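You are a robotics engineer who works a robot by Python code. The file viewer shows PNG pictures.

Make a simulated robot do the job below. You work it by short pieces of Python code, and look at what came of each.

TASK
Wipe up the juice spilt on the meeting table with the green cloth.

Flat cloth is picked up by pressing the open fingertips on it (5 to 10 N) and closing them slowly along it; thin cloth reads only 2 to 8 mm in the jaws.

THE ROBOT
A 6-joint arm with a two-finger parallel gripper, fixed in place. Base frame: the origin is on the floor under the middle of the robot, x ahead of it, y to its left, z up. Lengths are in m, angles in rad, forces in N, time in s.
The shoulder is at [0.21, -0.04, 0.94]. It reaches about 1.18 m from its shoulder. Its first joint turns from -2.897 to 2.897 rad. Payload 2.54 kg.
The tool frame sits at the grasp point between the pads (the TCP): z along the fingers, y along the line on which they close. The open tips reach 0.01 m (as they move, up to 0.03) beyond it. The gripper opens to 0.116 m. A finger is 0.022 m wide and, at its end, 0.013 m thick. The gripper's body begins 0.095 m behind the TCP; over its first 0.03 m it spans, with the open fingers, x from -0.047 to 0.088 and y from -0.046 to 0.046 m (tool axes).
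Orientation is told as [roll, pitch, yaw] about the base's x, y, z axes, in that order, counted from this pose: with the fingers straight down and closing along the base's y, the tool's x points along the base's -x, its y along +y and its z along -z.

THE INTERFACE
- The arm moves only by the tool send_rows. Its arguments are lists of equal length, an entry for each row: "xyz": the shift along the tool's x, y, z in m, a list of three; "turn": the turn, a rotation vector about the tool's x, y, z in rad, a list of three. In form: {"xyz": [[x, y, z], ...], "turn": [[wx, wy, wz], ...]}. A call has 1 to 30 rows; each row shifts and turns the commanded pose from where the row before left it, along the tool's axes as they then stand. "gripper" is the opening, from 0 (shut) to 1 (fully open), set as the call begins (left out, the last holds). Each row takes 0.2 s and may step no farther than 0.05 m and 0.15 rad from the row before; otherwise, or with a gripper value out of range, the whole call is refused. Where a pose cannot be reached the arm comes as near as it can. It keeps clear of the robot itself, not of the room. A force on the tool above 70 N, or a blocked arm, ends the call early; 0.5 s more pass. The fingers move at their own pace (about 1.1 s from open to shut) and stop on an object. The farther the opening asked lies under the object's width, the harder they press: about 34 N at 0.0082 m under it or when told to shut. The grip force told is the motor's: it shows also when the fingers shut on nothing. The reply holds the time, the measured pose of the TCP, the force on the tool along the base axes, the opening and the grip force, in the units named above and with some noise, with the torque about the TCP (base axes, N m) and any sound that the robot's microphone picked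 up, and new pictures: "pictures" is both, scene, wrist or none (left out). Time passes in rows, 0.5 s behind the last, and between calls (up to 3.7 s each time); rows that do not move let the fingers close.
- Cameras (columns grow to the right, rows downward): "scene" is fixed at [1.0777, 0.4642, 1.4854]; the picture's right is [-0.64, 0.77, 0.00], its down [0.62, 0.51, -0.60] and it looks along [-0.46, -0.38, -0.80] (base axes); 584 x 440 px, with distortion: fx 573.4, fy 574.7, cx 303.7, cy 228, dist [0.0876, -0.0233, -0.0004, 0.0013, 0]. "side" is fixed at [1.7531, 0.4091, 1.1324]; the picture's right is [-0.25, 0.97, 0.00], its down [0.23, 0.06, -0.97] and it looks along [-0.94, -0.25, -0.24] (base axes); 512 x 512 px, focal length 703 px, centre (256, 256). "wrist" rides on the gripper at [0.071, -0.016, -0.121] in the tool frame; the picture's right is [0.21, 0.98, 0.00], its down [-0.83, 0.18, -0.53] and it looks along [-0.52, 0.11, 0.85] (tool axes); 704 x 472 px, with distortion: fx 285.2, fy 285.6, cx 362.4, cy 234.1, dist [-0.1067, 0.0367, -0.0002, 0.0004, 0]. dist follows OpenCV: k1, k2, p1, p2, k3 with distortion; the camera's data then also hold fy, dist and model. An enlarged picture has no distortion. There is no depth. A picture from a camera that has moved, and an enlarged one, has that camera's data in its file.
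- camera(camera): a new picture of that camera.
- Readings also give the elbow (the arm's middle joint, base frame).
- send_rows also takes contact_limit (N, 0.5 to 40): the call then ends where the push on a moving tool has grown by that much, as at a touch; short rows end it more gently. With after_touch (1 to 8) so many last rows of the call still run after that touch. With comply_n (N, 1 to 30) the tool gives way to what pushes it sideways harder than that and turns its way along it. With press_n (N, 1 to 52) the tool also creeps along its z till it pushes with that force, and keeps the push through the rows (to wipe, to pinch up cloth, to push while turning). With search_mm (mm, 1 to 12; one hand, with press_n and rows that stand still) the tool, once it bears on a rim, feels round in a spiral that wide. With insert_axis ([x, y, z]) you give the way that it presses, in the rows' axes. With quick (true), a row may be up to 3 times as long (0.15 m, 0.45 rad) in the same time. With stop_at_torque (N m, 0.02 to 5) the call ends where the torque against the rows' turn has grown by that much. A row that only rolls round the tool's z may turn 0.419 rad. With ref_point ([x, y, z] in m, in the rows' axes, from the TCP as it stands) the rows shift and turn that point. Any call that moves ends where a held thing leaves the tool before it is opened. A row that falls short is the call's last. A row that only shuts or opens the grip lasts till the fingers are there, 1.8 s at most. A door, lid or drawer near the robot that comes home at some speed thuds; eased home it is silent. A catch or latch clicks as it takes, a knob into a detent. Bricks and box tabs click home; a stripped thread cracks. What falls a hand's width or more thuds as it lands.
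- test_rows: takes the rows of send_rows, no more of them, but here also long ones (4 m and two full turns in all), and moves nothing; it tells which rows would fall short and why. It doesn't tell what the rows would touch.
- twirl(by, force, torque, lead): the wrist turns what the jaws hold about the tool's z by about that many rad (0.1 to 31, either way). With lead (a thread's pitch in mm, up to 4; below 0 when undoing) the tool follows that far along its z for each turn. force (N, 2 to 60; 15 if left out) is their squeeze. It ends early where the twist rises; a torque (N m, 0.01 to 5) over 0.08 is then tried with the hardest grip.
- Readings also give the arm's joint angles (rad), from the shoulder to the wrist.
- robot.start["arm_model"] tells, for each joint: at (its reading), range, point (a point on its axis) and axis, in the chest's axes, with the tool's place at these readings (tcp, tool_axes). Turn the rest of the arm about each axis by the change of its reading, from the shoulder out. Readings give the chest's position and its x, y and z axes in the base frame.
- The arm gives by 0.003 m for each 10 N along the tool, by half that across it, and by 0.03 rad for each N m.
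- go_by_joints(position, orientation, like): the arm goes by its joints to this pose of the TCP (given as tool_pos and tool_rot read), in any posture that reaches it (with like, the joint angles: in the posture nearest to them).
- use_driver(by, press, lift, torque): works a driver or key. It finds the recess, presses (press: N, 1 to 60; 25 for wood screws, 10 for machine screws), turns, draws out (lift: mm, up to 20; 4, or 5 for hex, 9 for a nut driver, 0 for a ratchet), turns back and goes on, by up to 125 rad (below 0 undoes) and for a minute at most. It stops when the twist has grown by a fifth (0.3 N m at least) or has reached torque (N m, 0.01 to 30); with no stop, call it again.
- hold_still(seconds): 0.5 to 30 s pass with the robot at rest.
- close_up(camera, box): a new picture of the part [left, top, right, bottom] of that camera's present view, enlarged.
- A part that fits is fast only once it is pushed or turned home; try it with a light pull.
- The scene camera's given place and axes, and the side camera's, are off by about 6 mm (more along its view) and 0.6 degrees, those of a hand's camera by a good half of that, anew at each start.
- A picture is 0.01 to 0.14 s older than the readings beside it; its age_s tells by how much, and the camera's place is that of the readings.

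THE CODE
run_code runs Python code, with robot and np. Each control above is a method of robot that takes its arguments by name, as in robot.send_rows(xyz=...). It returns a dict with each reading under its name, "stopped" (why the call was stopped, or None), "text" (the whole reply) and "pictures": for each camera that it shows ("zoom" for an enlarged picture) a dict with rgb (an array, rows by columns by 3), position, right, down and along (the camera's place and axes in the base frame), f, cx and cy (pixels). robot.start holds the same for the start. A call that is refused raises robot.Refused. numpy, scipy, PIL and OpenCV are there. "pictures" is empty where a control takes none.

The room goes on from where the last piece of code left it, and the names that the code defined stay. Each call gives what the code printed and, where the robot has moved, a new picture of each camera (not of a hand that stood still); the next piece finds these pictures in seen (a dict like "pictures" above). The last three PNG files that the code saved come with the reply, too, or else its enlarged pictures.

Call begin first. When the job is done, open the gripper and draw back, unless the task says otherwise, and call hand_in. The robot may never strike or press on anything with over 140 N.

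Request:
begin()

```text
The code runs in /workdir/runs/start0.
t: 0.0
tool_pos: [0.4496, 0.3404, 0.9574]
tool_rot: [0.001, -0.001, -0.002]
contact_force: [0.1, -0.4, 0.1]
torque: [-0.03, 0.0, -0.02]
grip_width: 0.1159
grasp_force: 0.1
joint angles: [-1.009, -0.005, 0.0, 2.049, 0.0, 1.571, 1.009]
elbow: [0.2089, -0.0424, 1.3865]
chest position: [0.2102, -0.0011, 0.9384]
chest axes: [[1.0, 0.0, -0.0006], [0.0, 1.0, -0.0005], [0.0006, 0.0005, 1.0]]
at 0 s; pictures: scene, wrist, side
```

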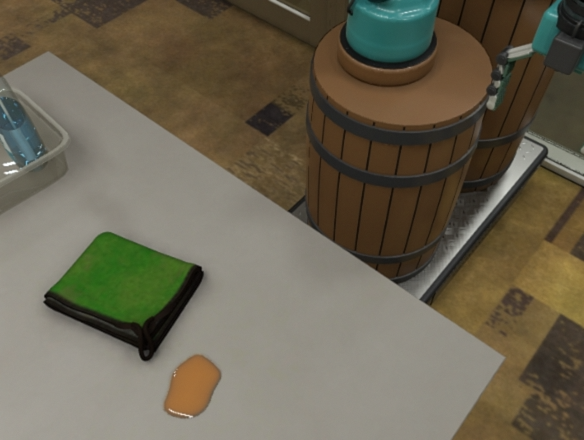

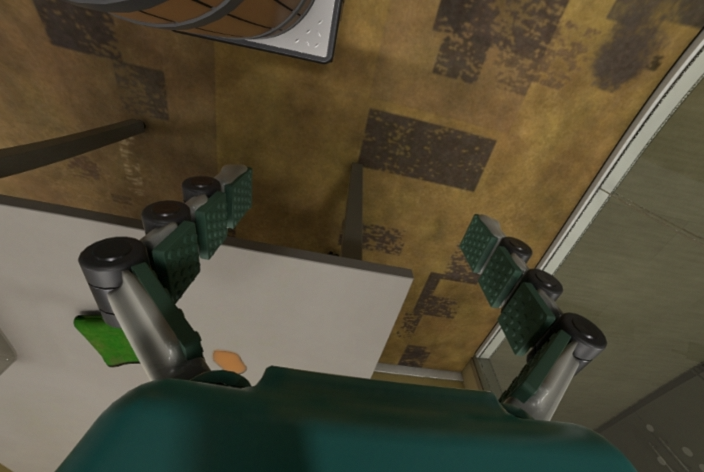

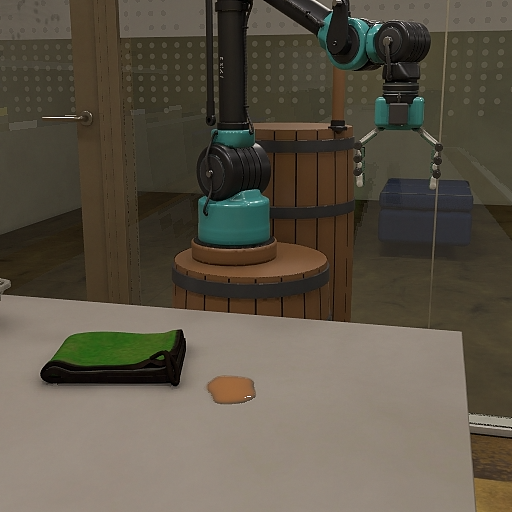

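```python
import numpy as np, cv2
from PIL import Image
s=robot.start
print(s.keys())
for k,v in s['pictures'].items():
    print(k,{a:b for a,b in v.items() if a!='rgb'})
print(s['arm_model'])
a=robot.close_up(camera='scene',box=[20,210,260,430])
b=robot.close_up(camera='side',box=[20,290,280,440])
print(a['text'])
```

```text
dict_keys(['stopped', 'text', 't', 'tool_pos', 'tool_rot', 'contact_force', 'torque', 'grip_width', 'grasp_force', 'joint angles', 'elbow', 'chest position', 'chest axes', 'pictures', 'arm_model'])
scene {'position': array([1.0777, 0.4642, 1.4854]), 'right': array([-0.6396,  0.7687,  0.    ]), 'down': array([ 0.617 ,  0.5133, -0.5965]), 'along': array([-0.4585, -0.3815, -0.8026]), 'f': 573.4, 'cx': 303.7, 'cy': 228.0, 'fy': 574.7, 'dist': array([ 0.0876, -0.0233, -0.0004,  0.0013,  0.    ]), 'model': 'radial', 'age_s': 0.053}
wrist {'position': array([0.3793, 0.325 , 1.0786]), 'right': array([-0.2151,  0.9766,  0.0012]), 'down': array([0.826 , 0.1813, 0.5338]), 'along': array([ 0.521 ,  0.1158, -0.8456]), 'f': 285.2, 'cx': 362.4, 'cy': 234.1, 'fy': 285.6, 'dist': array([-0.1067,  0.0367, -0.0002,  0.0004,  0.    ]), 'model': 'radial', 'age_s': 0.037}
side {'position': array([1.7531, 0.4091, 1.1324]), 'right': array([-0.2526,  0.9676,  0.    ]), 'down': array([ 0.2314,  0.0604, -0.971 ]), 'along': array([-0.9395, -0.2453, -0.2392]), 'f': 703.4, 'cx': 256.0, 'cy': 256.0, 'age_s': 0.095}
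{'at': [-1.0088, -0.00576, 0.0, 2.04884, 0.00035, 1.5701, 1.00863], 'range': [[-2.86234, 2.86234], [-0.90757, 1.46608], [0.0, 0.0], [0.48869, 2.9147], [-2.86234, 2.86234], [-2.00713, 2.00713], [-3.00197, 3.00197]], 'point': [[-0.0005, -0.0404, -0.1592], [-0.0005, -0.0405, 0.0008], [-0.001, -0.0412, 0.1344], [-0.0022, -0.0429, 0.446], [0.1847, 0.2538, 0.2646], [0.238, 0.3384, 0.2647], [0.2381, 0.3385, 0.1997]], 'axis': [[0.0006, 0.0005, -1.0], [0.0, 0.0, 0.0], [0.0, 0.0, 0.0], [0.0, 0.0, 0.0], [0.5329, 0.8462, 0.0008], [-0.8462, 0.5329, 0.0001], [0.0007, 0.0013, -1.0]], 'slides': [False, False, False, False, False, False, False], 'tcp': [0.2382, 0.3388, 0.0197], 'tool_axes': [[-1.0, -0.0002, -0.0007], [-0.0002, 1.0, 0.0013], [0.0007, 0.0013, -1.0]]}
2.04 times; it has an f, cx and cy of its own
at 0 s; pictures: 002_zoom.png, 003_zoom.png
```

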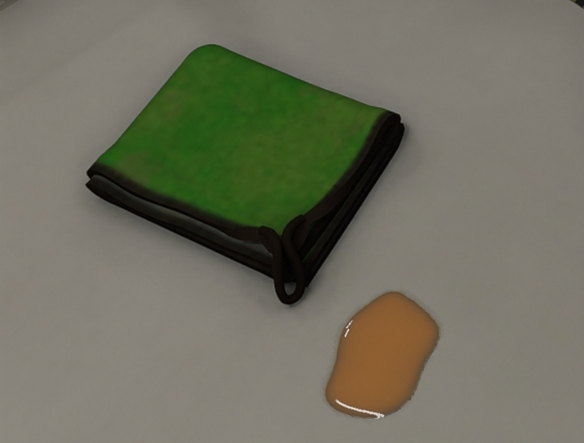

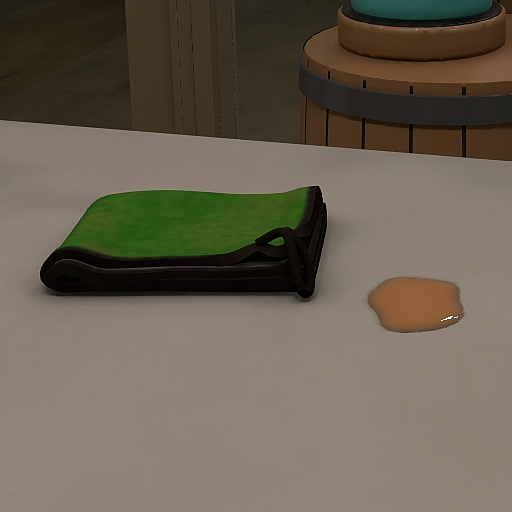

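```python
def ray(p,u,v):
    fy=p.get('fy',p['f'])
    if 'dist' in p and p['dist'] is not None:
        K=np.array([[p['f'],0,p['cx']],[0,fy,p['cy']],[0,0,1]])
        x,y=cv2.undistortPoints(np.array([[[u,v]]],float),K,np.array(p['dist'],float))[0,0]
    else:
        x=(u-p['cx'])/p['f'];y=(v-p['cy'])/fy
    d=p['right']*x+p['down']*y+p['along']
    return np.array(p['position']),d/np.linalg.norm(d)
def onz(p,u,v,z):
    o,d=ray(p,u,v);return o+d*(z-o[2])/d[2]
def tri(*rs):
    A=np.zeros((3,3));b=np.zeros(3)
    for o,d in rs:
        M=np.eye(3)-np.outer(d,d);A+=M;b+=M@o
    X=np.linalg.solve(A,b)
    return X,[float(np.linalg.norm(np.cross(X-o,d))) for o,d in rs]
def proj(p,X):
    X=np.array(X)-p['position'];c=np.array([X@p['right'],X@p['down'],X@p['along']])
    fy=p.get('fy',p['f'])
    K=np.array([[p['f'],0,p['cx']],[0,fy,p['cy']],[0,0,1]])
    d=np.array(p.get('dist',np.zeros(5)),float)
    return cv2.projectPoints(c[None],np.zeros(3),np.zeros(3),K,d)[0][0,0]
np.set_printoptions(precision=4,suppress=True)
S=s['pictures']['scene'];D=s['pictures']['side'];W=s['pictures']['wrist']
print('corner',tri(ray(S,505,357),ray(D,462,332),ray(W,412,278)))
print('juice',tri(ray(S,193,386),ray(D,232,389),ray(W,229,361)))
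A=a['pictures']['zoom'];B=b['pictures']['zoom']
print('loop',tri(ray(A,290,301),ray(B,305,298)))
print('c far right',tri(ray(A,396,113),ray(B,318,187)))
print('c near left',tri(ray(A,90,175),ray(B,44,265)))
print('c far left',tri(ray(A,205,46),ray(B,105,196)))
```

```text
corner (array([0.6465, 0.4612, 0.7461]), [0.0018318291626710525, 0.0024027917615878957, 0.0012362976565009733])
juice (array([0.947 , 0.1673, 0.7451]), [0.002360597911891554, 0.002981605262966901, 0.0037147528570748295])
loop (array([0.9643, 0.094 , 0.7516]), [0.0008194636726011117, 0.0008194636726011424])
c far right (array([0.8225, 0.0521, 0.7747]), [0.0006832321860558927, 0.0006832321860559064])
c near left (array([ 0.994 , -0.0782,  0.7685]), [0.0004030654794996401, 0.0004030654794996481])
c far left (array([ 0.8717, -0.1014,  0.7719]), [0.0015563112243874146, 0.0015563112243871607])
at 0 s; pictures: none, as the robot has not moved
```

```python
def topview(p,z,x0=0.6,x1=1.15,y0=-0.45,y1=0.5,res=0.001,name=None):
    # picture: columns = +y, rows = +x
    xs=np.arange(x0,x1,res);ys=np.arange(y0,y1,res)
    X,Y=np.meshgrid(xs,ys,indexing='ij')
    P=np.stack([X,Y,np.full_like(X,z)],-1).reshape(-1,3)-p['position']
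    c=np.stack([P@p['right'],P@p['down'],P@p['along']],-1)
    x=c[:,0]/c[:,2];y=c[:,1]/c[:,2]
    d=p.get('dist',None)
    if d is not None:
        k1,k2,p1,p2,k3=d;r2=x*x+y*y;f=1+k1*r2+k2*r2**2+k3*r2**3
        x,y=x*f+2*p1*x*y+p2*(r2+2*x*x),y*f+p1*(r2+2*y*y)+2*p2*x*y
    u=(x*p['f']+p['cx']).reshape(X.shape).astype(np.float32);v=(y*p.get('fy',p['f'])+p['cy']).reshape(X.shape).astype(np.float32)
    u[(c[:,2]<=0).reshape(X.shape)]=-1
    im=cv2.remap(np.ascontiguousarray(p['rgb']),u,v,cv2.INTER_LINEAR)
    raw=im.copy()
    for g in np.arange(np.ceil(x0/0.05)*0.05,x1,0.05):
        r=int(round((g-x0)/res));cv2.line(im,(0,r),(12,r),(255,255,0),1);cv2.putText(im,'%.2f'%g,(14,r+4),0,0.35,(255,255,0),1)
        for h in np.arange(np.ceil(y0/0.05)*0.05,y1,0.05):
            cv2.circle(im,(int(round((h-y0)/res)),r),1,(255,255,255),-1)
    for g in np.arange(np.ceil(y0/0.05)*0.05,y1,0.05):
        r=int(round((g-y0)/res));cv2.line(im,(r,0),(r,12),(255,255,0),1);cv2.putText(im,'%.2f'%g,(r-14,24),0,0.35,(255,255,0),1)
    if name: Image.fromarray(im).save(name)
    return raw
topview(S,0.745,name='t1.png');topview(S,0.772,name='t2.png')
```

```text
at 0 s; pictures: t1.png, t2.png
```

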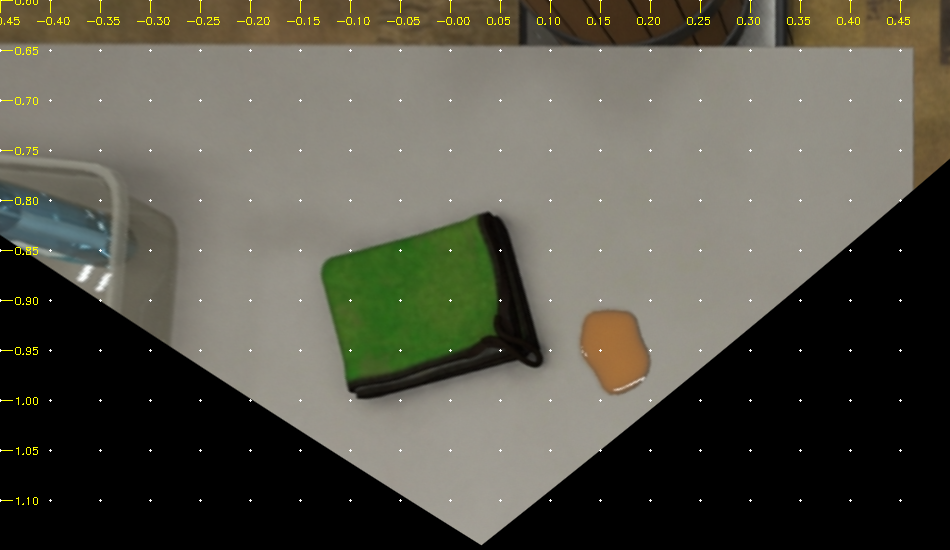

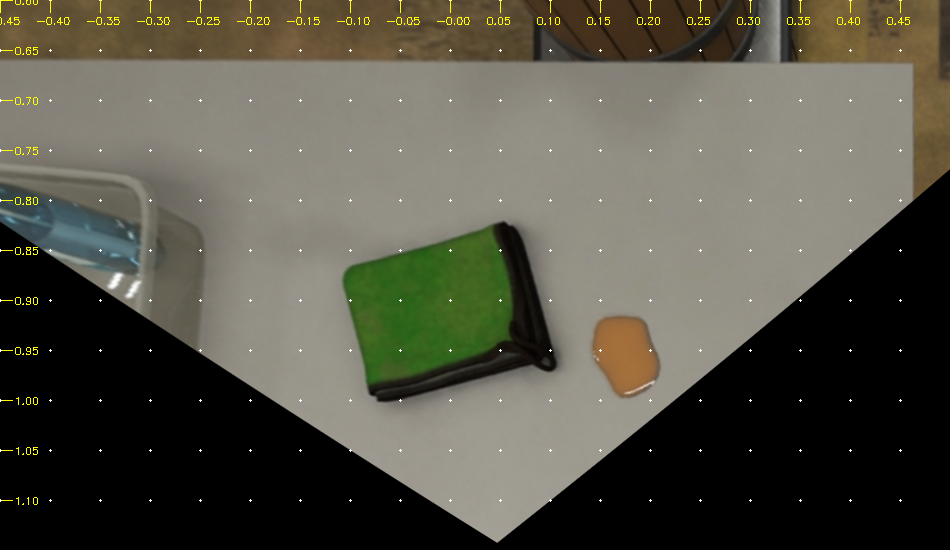

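```python
from scipy.spatial.transform import Rotation as Rot
R0=np.diag([-1.,1,-1])
def Rof(rpy): return Rot.from_euler('xyz',rpy).as_matrix()@R0
last=s
def brief(r):
    print('t',r['t'],'pos',r['tool_pos'],'rot',r['tool_rot'],'F',r['contact_force'],'T',r['torque'],'w',r['grip_width'],'g',r['grasp_force'],'stop',r['stopped'])
def rows_to(p0,Ra,p1,Rb,step=0.035,astep=0.1,n=None):
    p0=np.array(p0,float);p1=np.array(p1,float)
    rv=Rot.from_matrix(Ra.T@Rb).as_rotvec()
    if n is None: n=max(1,int(np.ceil(max(np.linalg.norm(p1-p0)/step,np.linalg.norm(rv)/astep))))
    xyz=[];turn=[];R=Ra.copy()
    for i in range(n):
        xyz.append((R.T@((p1-p0)/n)).tolist());turn.append((rv/n).tolist())
        R=R@Rot.from_rotvec(rv/n).as_matrix()
    return xyz,turn
def send(**k):
    global last
    r=robot.send_rows(**k);last=r;brief(r);return r
def goto(p,rpy=None,step=0.035,astep=0.1,**k):
    Ra=Rof(last['tool_rot']);Rb=Ra if rpy is None else Rof(rpy)
    xyz,turn=rows_to(last['tool_pos'],Ra,p,Rb,step,astep)
    return send(xyz=xyz,turn=turn,**k)
xyz,turn=rows_to(last['tool_pos'],Rof(last['tool_rot']),[0.88,0.0,0.93],Rof([0,0,0.3]))
print(robot.test_rows(xyz=xyz,turn=turn)['text'])
r=goto([0.88,0.0,0.93],[0,0,0.3]);print(r['text'])
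```

```text
every row is in reach
t 4.3 pos [0.8808, 0.0, 0.9283] rot [-0.002, 0.0, 0.302] F [-0.3, 0.4, -0.6] T [-0.03, 0.0, 0.0] w 0.1159 g 0.1 stop None
t: 4.3
tool_pos: [0.8808, 0.0, 0.9283]
tool_rot: [-0.002, 0.0, 0.302]
contact_force: [-0.3, 0.4, -0.6]
torque: [-0.03, 0.0, 0.0]
grip_width: 0.1159
grasp_force: 0.1
joint angles: [-0.061, 0.489, 0.0, 1.983, -0.002, 1.571, -0.241]
elbow: [0.4178, -0.0248, 1.3318]
joints allow a turn about the tool's z of: [3.142, -2.618]
chest position: [0.2114, 0.0002, 0.9404]
chest axes: [[1.0, -0.0001, -0.0009], [0.0001, 1.0, 0.0001], [0.0009, -0.0001, 1.0]]
at 4 s; pictures: scene, wrist, side
```

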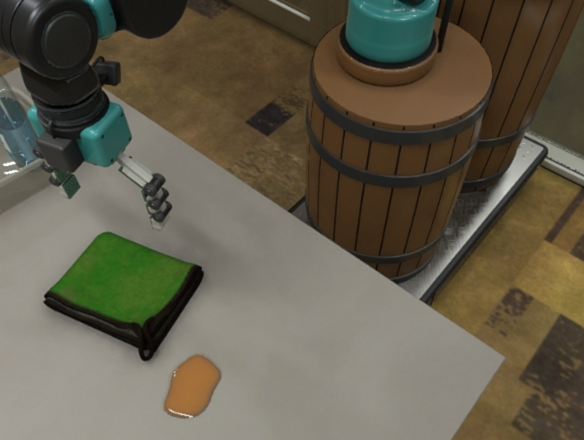

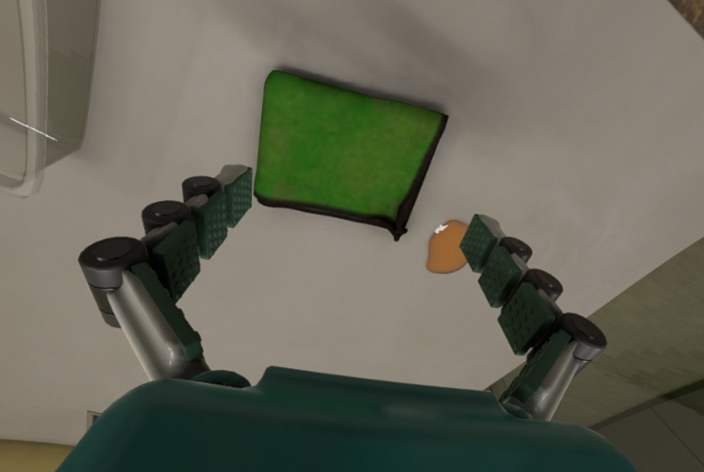

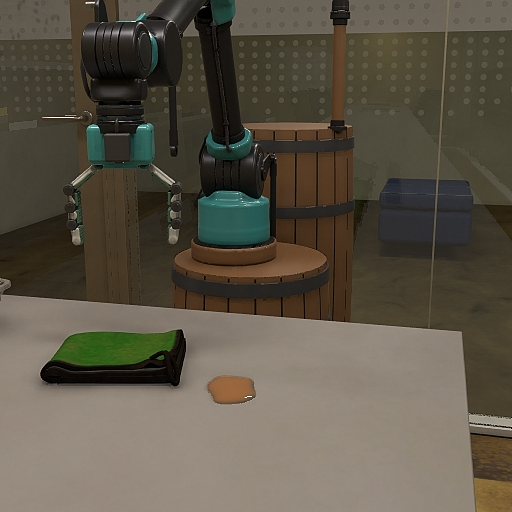

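```python
W1=seen['wrist']
topview(W1,0.745,x1=1.3,name='t1.png')
print(tri(ray(A,290,301),ray(B,305,298),ray(W1,397,239)))
print(tri(ray(A,396,113),ray(B,318,187),ray(W1,445,115)))
print(tri(ray(A,90,175),ray(B,44,265),ray(W1,256,198)))
z1=robot.close_up(camera='side',box=[30,310,200,400]);Image.fromarray(z1['pictures']['zoom']['rgb']).point(lambda v:int(255*(v/255)**0.55)).save('z1.png')
z2=robot.close_up(camera='scene',box=[30,220,220,370]);Image.fromarray(z2['pictures']['zoom']['rgb']).point(lambda v:int(255*(v/255)**0.55)).save('z2.png')
```

```text
(array([0.9651, 0.0957, 0.7534]), [0.0015993047794900888, 0.0015453615981114346, 0.0018699216534484025])
(array([0.8199, 0.0514, 0.7733]), [0.002021069812783183, 0.0010826860662489066, 0.0020376550448084085])
(array([ 0.9929, -0.0764,  0.7677]), [0.0025990262459026354, 0.0018552890236596966, 0.004405547950298106])
at 4 s; pictures: t1.png, z1.png, z2.png
```

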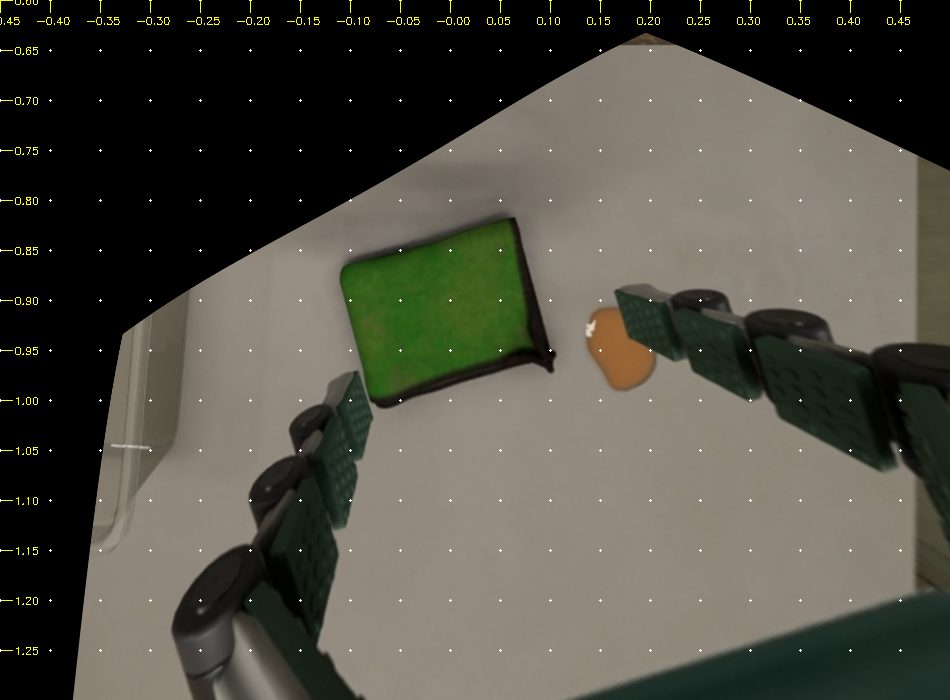

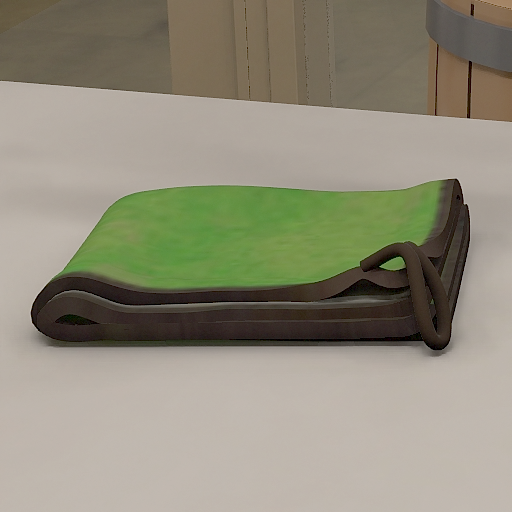

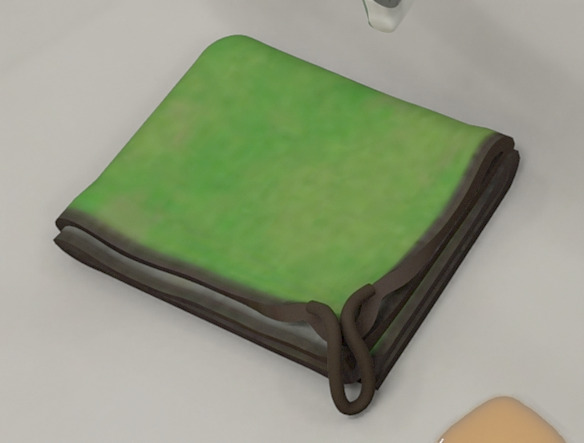

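```python
r=goto([0.908,-0.010,0.83],[0,0,0.29],step=0.025,gripper=0.7)
r=send(xyz=[[0,0,0]]*4,turn=[[0,0,0]]*4)
r=goto([0.908,-0.010,0.755],[0,0,0.29],step=0.004,contact_limit=4)
print(r['text'])
```

```text
t 5.9 pos [0.9073, -0.0084, 0.8318] rot [0.001, 0.005, 0.293] F [0.8, 0.1, -0.3] T [0.0, 0.01, 0.01] w 0.0811 g 0.0 stop None
t 6.7 pos [0.9073, -0.0084, 0.832] rot [0.001, 0.005, 0.293] F [-0.2, -0.5, 0.0] T [-0.02, 0.03, 0.02] w 0.0811 g 0.0 stop None
t 10.0 pos [0.9081, -0.011, 0.7885] rot [0.005, 0.0, 0.286] F [-0.4, 0.7, 2.0] T [-0.03, -0.01, -0.01] w 0.0812 g 0.2 stop stopped in row 14: the force on the tool changed by as much as was asked; the commanded pose now lies on the row's line, as far along as the tool got
t: 10.0
tool_pos: [0.9081, -0.011, 0.7885]
tool_rot: [0.005, 0.0, 0.286]
contact_force: [-0.4, 0.7, 2.0]
torque: [-0.03, -0.01, -0.01]
grip_width: 0.0812
grasp_force: 0.2
joint angles: [-0.042, 0.702, 0.0, 2.239, 0.003, 1.569, -0.246]
elbow: [0.4963, -0.0279, 1.28]
joints allow a turn about the tool's z of: [3.142, -2.618]
chest position: [0.2114, 0.0002, 0.9404]
chest axes: [[1.0, 0.0, -0.0009], [0.0, 1.0, 0.0001], [0.0009, -0.0001, 1.0]]
stopped in row 14: the force on the tool changed by as much as was asked; the commanded pose now lies on the row's line, as far along as the tool got
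at 10 s; pictures: scene, wrist, side
```

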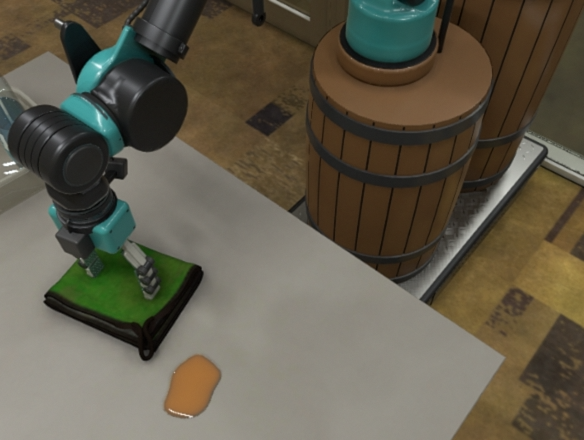

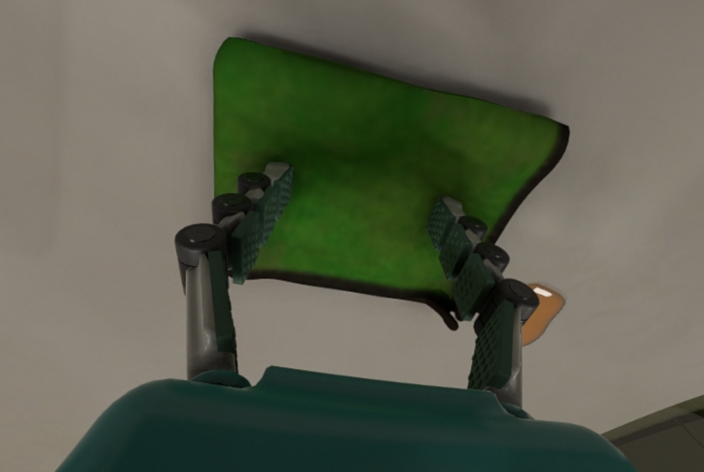

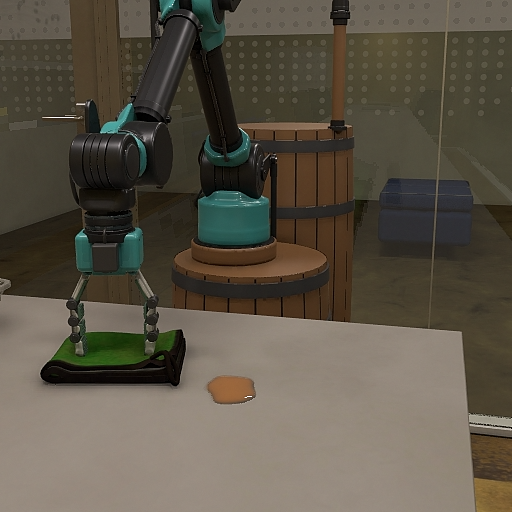

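```python
def still(n,**k): return send(xyz=[[0,0,0]]*n,turn=[[0,0,0]]*n,**k)
r=still(8,press_n=8)
for g in [0.62,0.54,0.46,0.38]:
    r=still(4,press_n=8,gripper=g)
z1=robot.close_up(camera='side',box=[20,270,210,410])
```

```text
t 11.7 pos [0.9065, -0.0111, 0.7868] rot [0.005, -0.002, 0.286] F [-0.7, 0.3, 7.7] T [-0.01, 0.01, 0.0] w 0.0817 g 2.0 stop None
t 13.1 pos [0.9075, -0.0123, 0.7874] rot [0.003, 0.0, 0.286] F [-0.8, -1.2, 8.4] T [-0.03, 0.01, -0.01] w 0.0724 g 2.4 stop None
t 14.5 pos [0.9072, -0.0107, 0.79] rot [0.003, 0.0, 0.287] F [1.0, 0.7, 8.2] T [0.02, 0.0, 0.0] w 0.0632 g 1.8 stop None
t 15.9 pos [0.9084, -0.0121, 0.7915] rot [0.004, -0.001, 0.287] F [1.1, 1.3, 8.9] T [0.03, -0.03, 0.0] w 0.0537 g 1.3 stop None
t 17.5 pos [0.9069, -0.0114, 0.7922] rot [0.004, -0.001, 0.287] F [-0.4, 1.3, 8.0] T [0.03, 0.02, 0.01] w 0.0441 g 1.4 stop None
at 18 s; pictures: scene, wrist, side, 018_zoom.png
```

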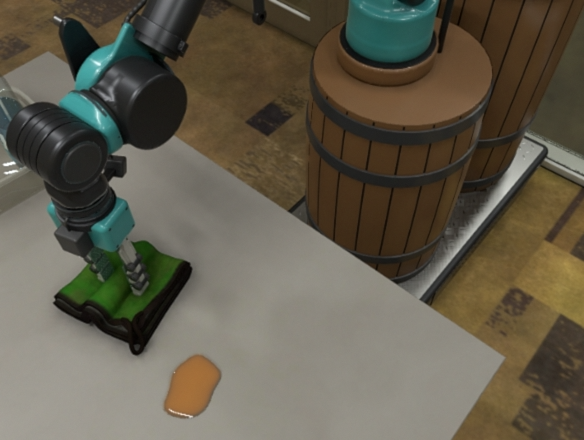

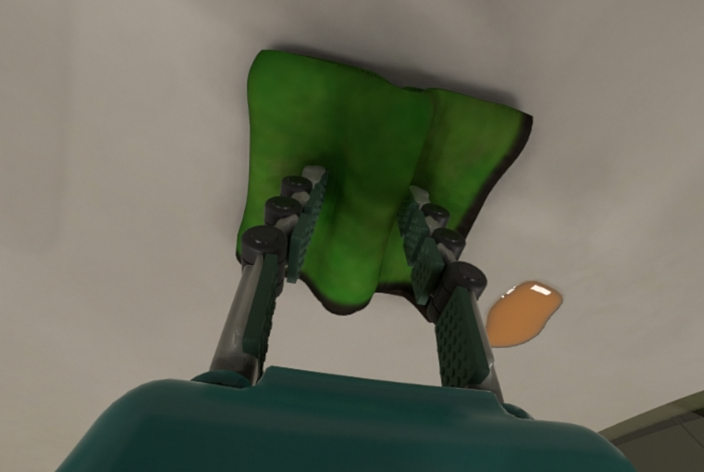

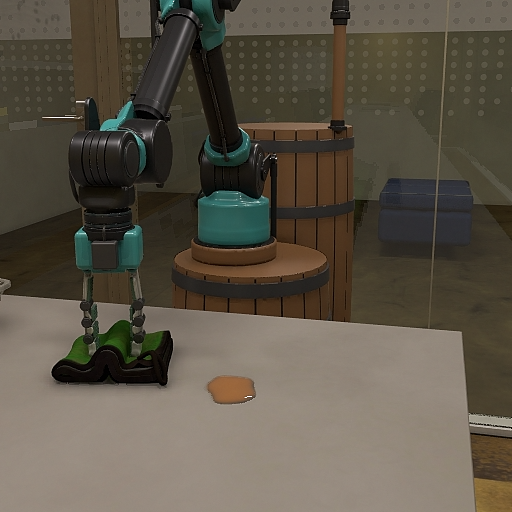

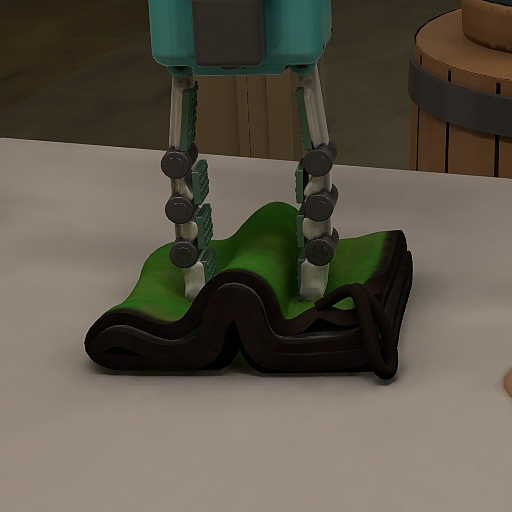

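```python
for g in [0.31,0.24,0.17,0.08,0.0]:
    r=still(4,press_n=8,gripper=g)
z1=robot.close_up(camera='side',box=[20,270,210,410])
```

```text
t 18.9 pos [0.9069, -0.0114, 0.7925] rot [0.003, -0.002, 0.286] F [0.6, -0.8, 8.9] T [-0.03, -0.04, -0.01] w 0.0342 g 1.5 stop None
t 20.1 pos [0.9064, -0.0113, 0.7926] rot [0.003, -0.002, 0.286] F [-0.1, 0.8, 8.6] T [0.04, -0.06, -0.01] w 0.028 g 4.6 stop None
t 21.6 pos [0.9065, -0.011, 0.7926] rot [0.004, -0.005, 0.288] F [0.5, 1.6, 7.7] T [0.09, 0.02, 0.0] w 0.0219 g 11.6 stop None
t 22.8 pos [0.9067, -0.011, 0.7927] rot [0.003, 0.0, 0.288] F [-1.2, 1.7, 7.0] T [0.13, 0.04, 0.01] w 0.0188 g 27.1 stop None
t 23.8 pos [0.9066, -0.0111, 0.7925] rot [0.003, 0.0, 0.288] F [0.4, 2.0, 8.9] T [0.15, 0.04, 0.02] w 0.0188 g 26.3 stop None
at 24 s; pictures: scene, wrist, side, 025_zoom.png
```

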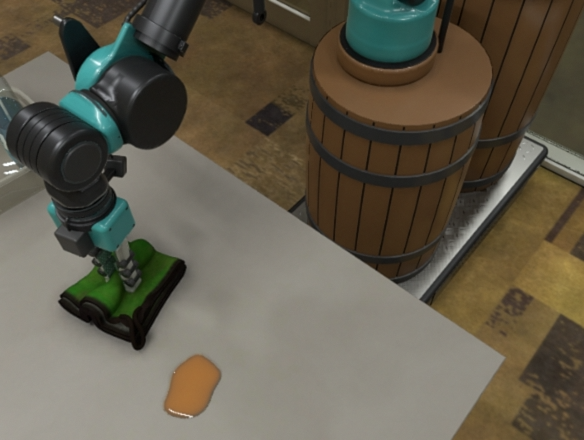

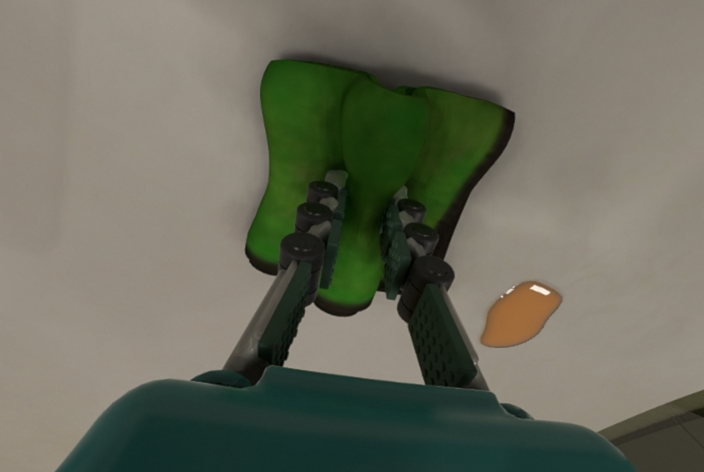

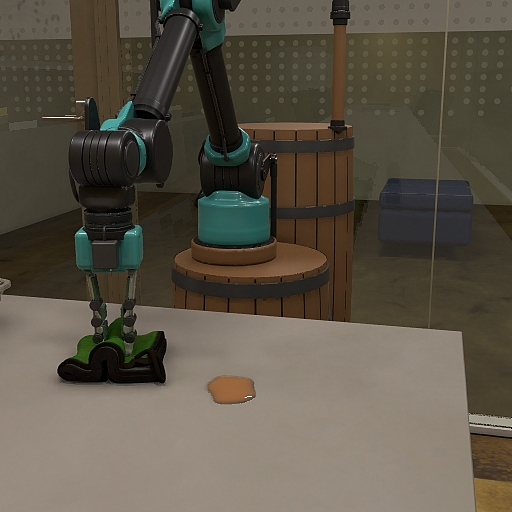

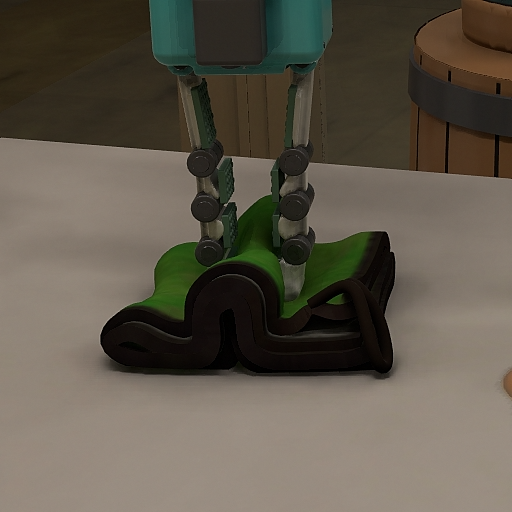

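```python
r=goto([0.907,-0.011,0.835],[0,0,0.29],step=0.006)
z1=robot.close_up(camera='side',box=[20,260,210,410])
```

```text
t 25.8 pos [0.9079, -0.0116, 0.8328] rot [-0.003, -0.002, 0.288] F [-0.4, 0.4, -0.5] T [0.03, -0.01, -0.03] w 0.0184 g 25.2 stop None
at 26 s; pictures: scene, wrist, side, 028_zoom.png
```

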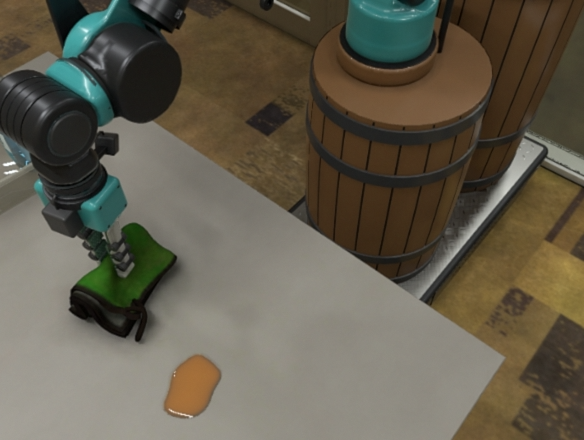

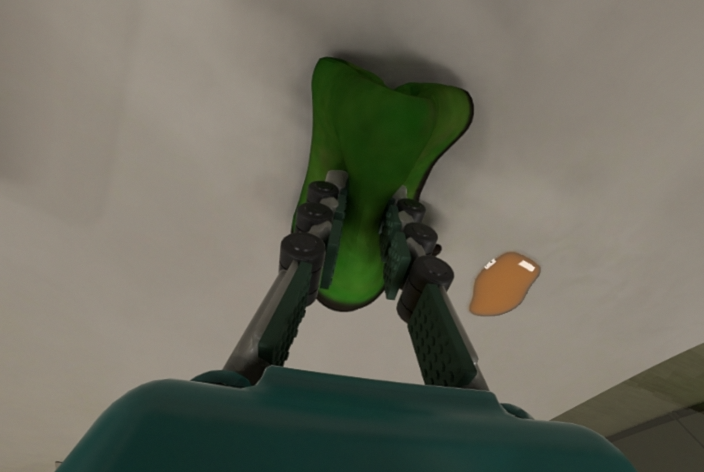

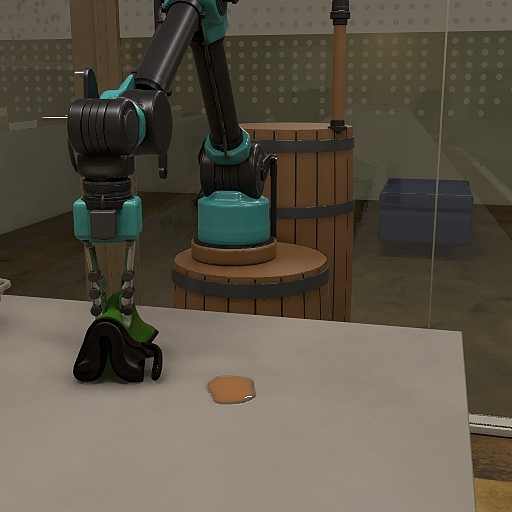

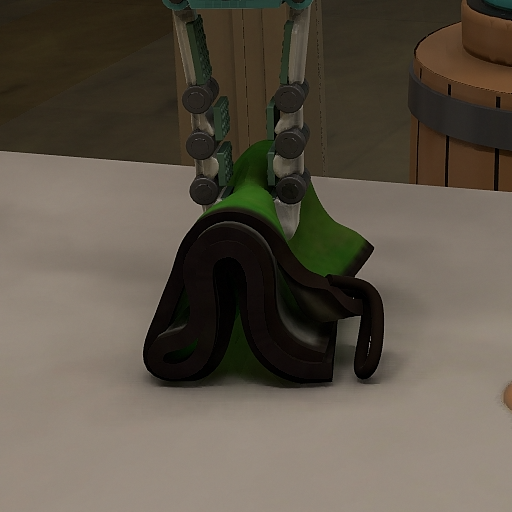

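```python
r=goto([0.907,-0.011,0.792],[0,0,0.29],step=0.003,contact_limit=5)
z1=robot.close_up(camera='side',box=[20,260,280,420])
```

```text
t 29.3 pos [0.9079, -0.0104, 0.7998] rot [-0.003, 0.0, 0.288] F [0.1, 0.4, 2.3] T [0.02, -0.05, -0.02] w 0.0179 g 25.5 stop stopped in row 14: the force on the tool changed by as much as was asked; the commanded pose now lies on the row's line, as far along as the tool got
at 29 s; pictures: scene, wrist, side, 031_zoom.png
```

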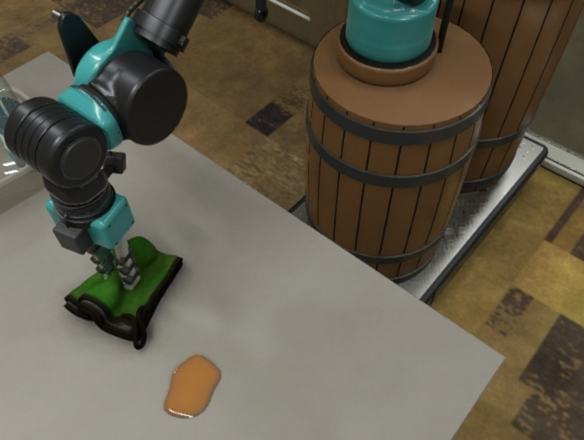

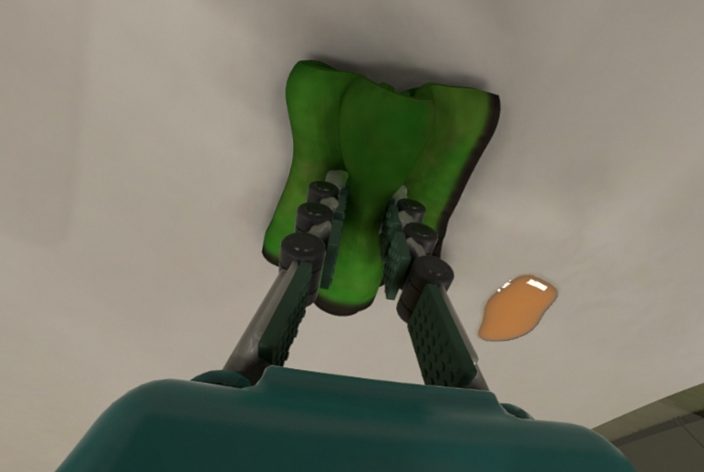

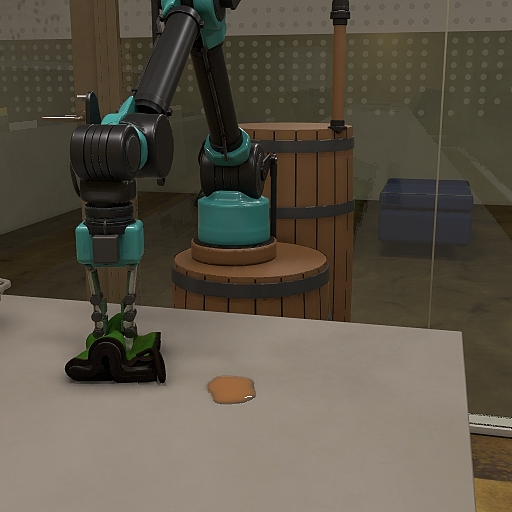

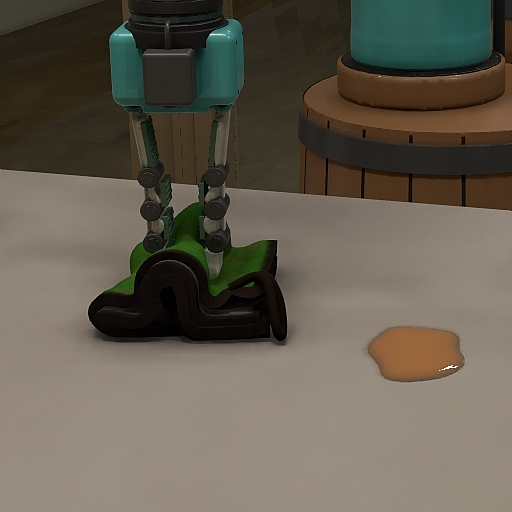

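```python
def slide(xy,step=0.008,press=6,yaw=None,**k):
    p0=np.array(last['tool_pos']);p1=np.array([xy[0],xy[1],p0[2]])
    Ra=Rof([0,0,last['tool_rot'][2]]);Rb=Ra if yaw is None else Rof([0,0,yaw])
    xyz,turn=rows_to(p0,Ra,p1,Rb,step,0.05)
    return send(xyz=xyz,turn=turn,press_n=press,**k)
r=slide([0.975,0.055],step=0.008,press=5)
r=slide([0.958,0.115],step=0.004,press=7)
z1=robot.close_up(camera='side',box=[80,280,320,430])
```

```text
t 32.7 pos [0.9746, 0.055, 0.7978] rot [-0.002, 0.002, 0.288] F [-1.6, -0.3, 4.8] T [-0.01, 0.04, 0.02] w 0.0179 g 25.0 stop None
t 36.3 pos [0.9595, 0.1148, 0.7944] rot [-0.001, 0.004, 0.288] F [0.0, -2.8, 6.8] T [-0.11, -0.02, -0.01] w 0.0179 g 25.3 stop None
at 36 s; pictures: scene, wrist, side, 035_zoom.png
```

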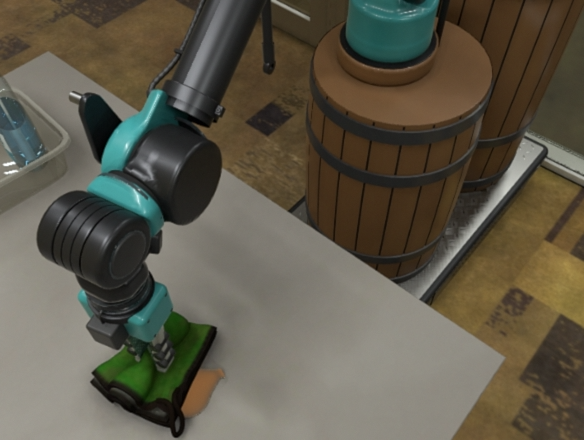

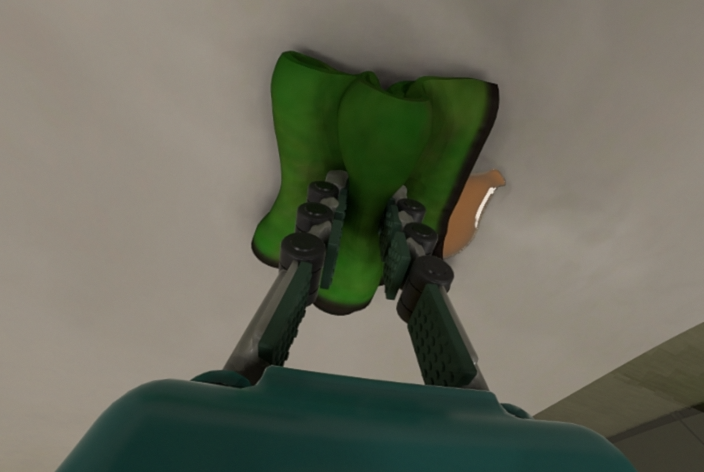

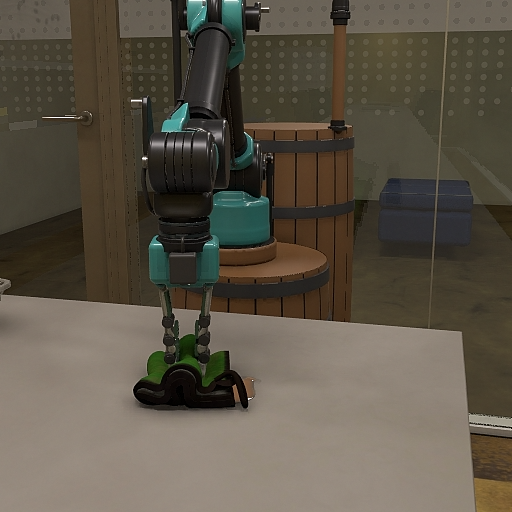

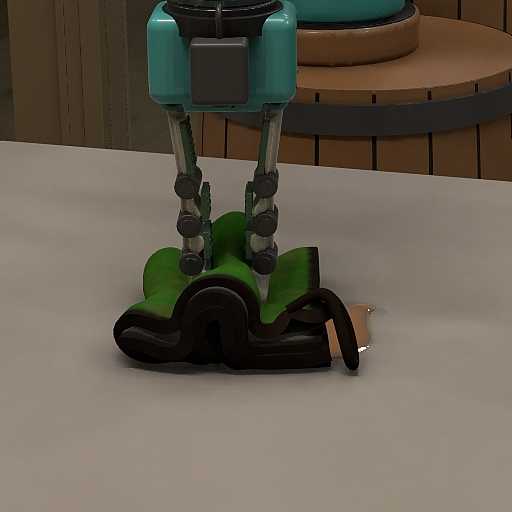

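```python
r=slide([0.946,0.160],step=0.002,press=8)
r=still(15,press_n=8)
r=slide([0.930,0.215],step=0.003,press=8)
z1=robot.close_up(camera='side',box=[130,290,370,440])
```

```text
t 42.8 pos [0.9448, 0.1605, 0.7936] rot [-0.001, 0.004, 0.288] F [0.8, -3.5, 8.1] T [-0.12, 0.01, 0.02] w 0.0179 g 24.9 stop None
t 46.0 pos [0.9448, 0.1605, 0.7936] rot [-0.001, 0.004, 0.288] F [0.5, -2.4, 7.7] T [-0.12, -0.04, 0.02] w 0.0179 g 24.6 stop None
t 50.2 pos [0.9297, 0.2173, 0.7961] rot [-0.001, 0.004, 0.288] F [1.0, -2.4, 7.5] T [-0.11, -0.06, 0.05] w 0.0179 g 24.9 stop None
at 50 s; pictures: scene, wrist, side, 040_zoom.png
```

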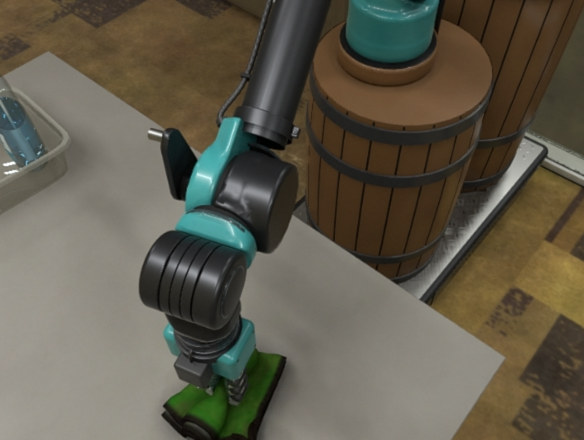

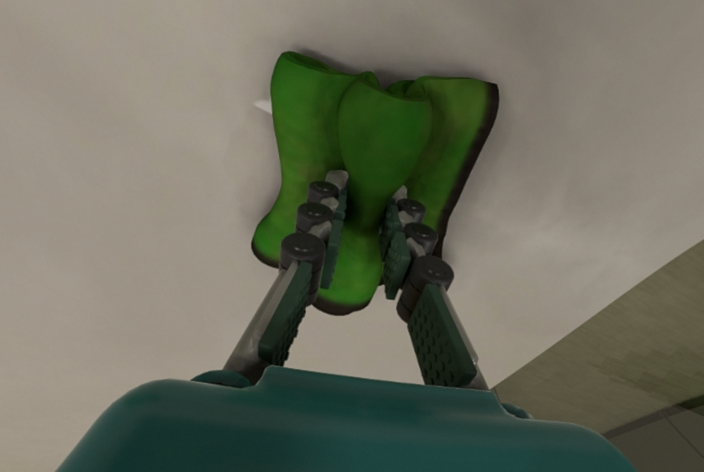

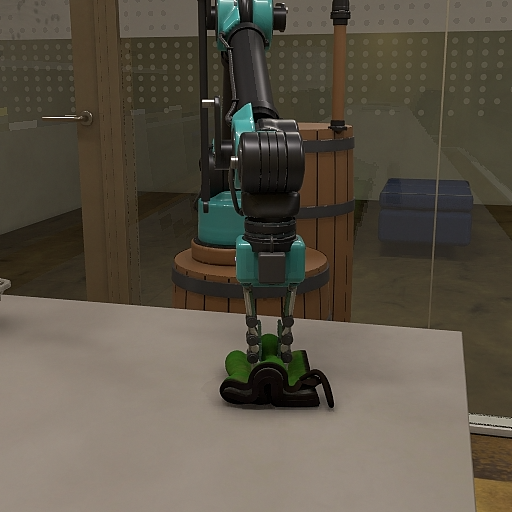

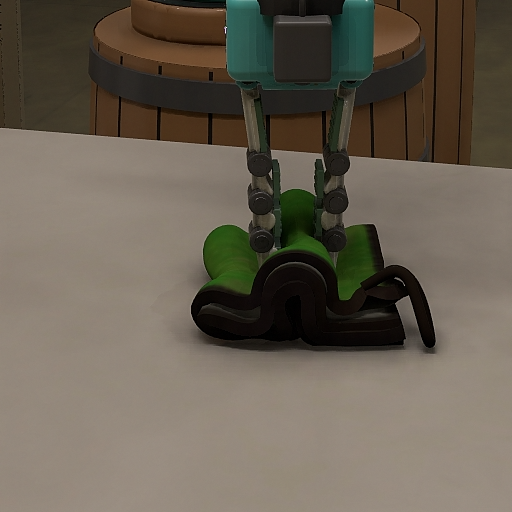

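```python
r=slide([0.908,0.285],step=0.004,press=8)
def enh(rgb,name,lo=None,hi=None):
    f=cv2.GaussianBlur(rgb.astype(np.float32),(0,0),1.0)
    m=np.median(f.reshape(-1,3),axis=0)
    Image.fromarray(np.clip((f-m)*5+128,0,255).astype(np.uint8)).save(name)
z1=robot.close_up(camera='side',box=[160,330,320,440]);enh(z1['pictures']['zoom']['rgb'],'e1.png')
z2=robot.close_up(camera='wrist',box=[60,20,340,280]);enh(z2['pictures']['zoom']['rgb'],'e2.png')
Image.fromarray(z2['pictures']['zoom']['rgb']).save('e3.png')
```

```text
t 54.2 pos [0.9083, 0.2823, 0.7966] rot [-0.001, 0.004, 0.288] F [0.3, -3.6, 7.9] T [-0.11, -0.04, 0.02] w 0.0179 g 25.2 stop None
at 54 s; pictures: scene, wrist, side, e1.png, e2.png, e3.png
```

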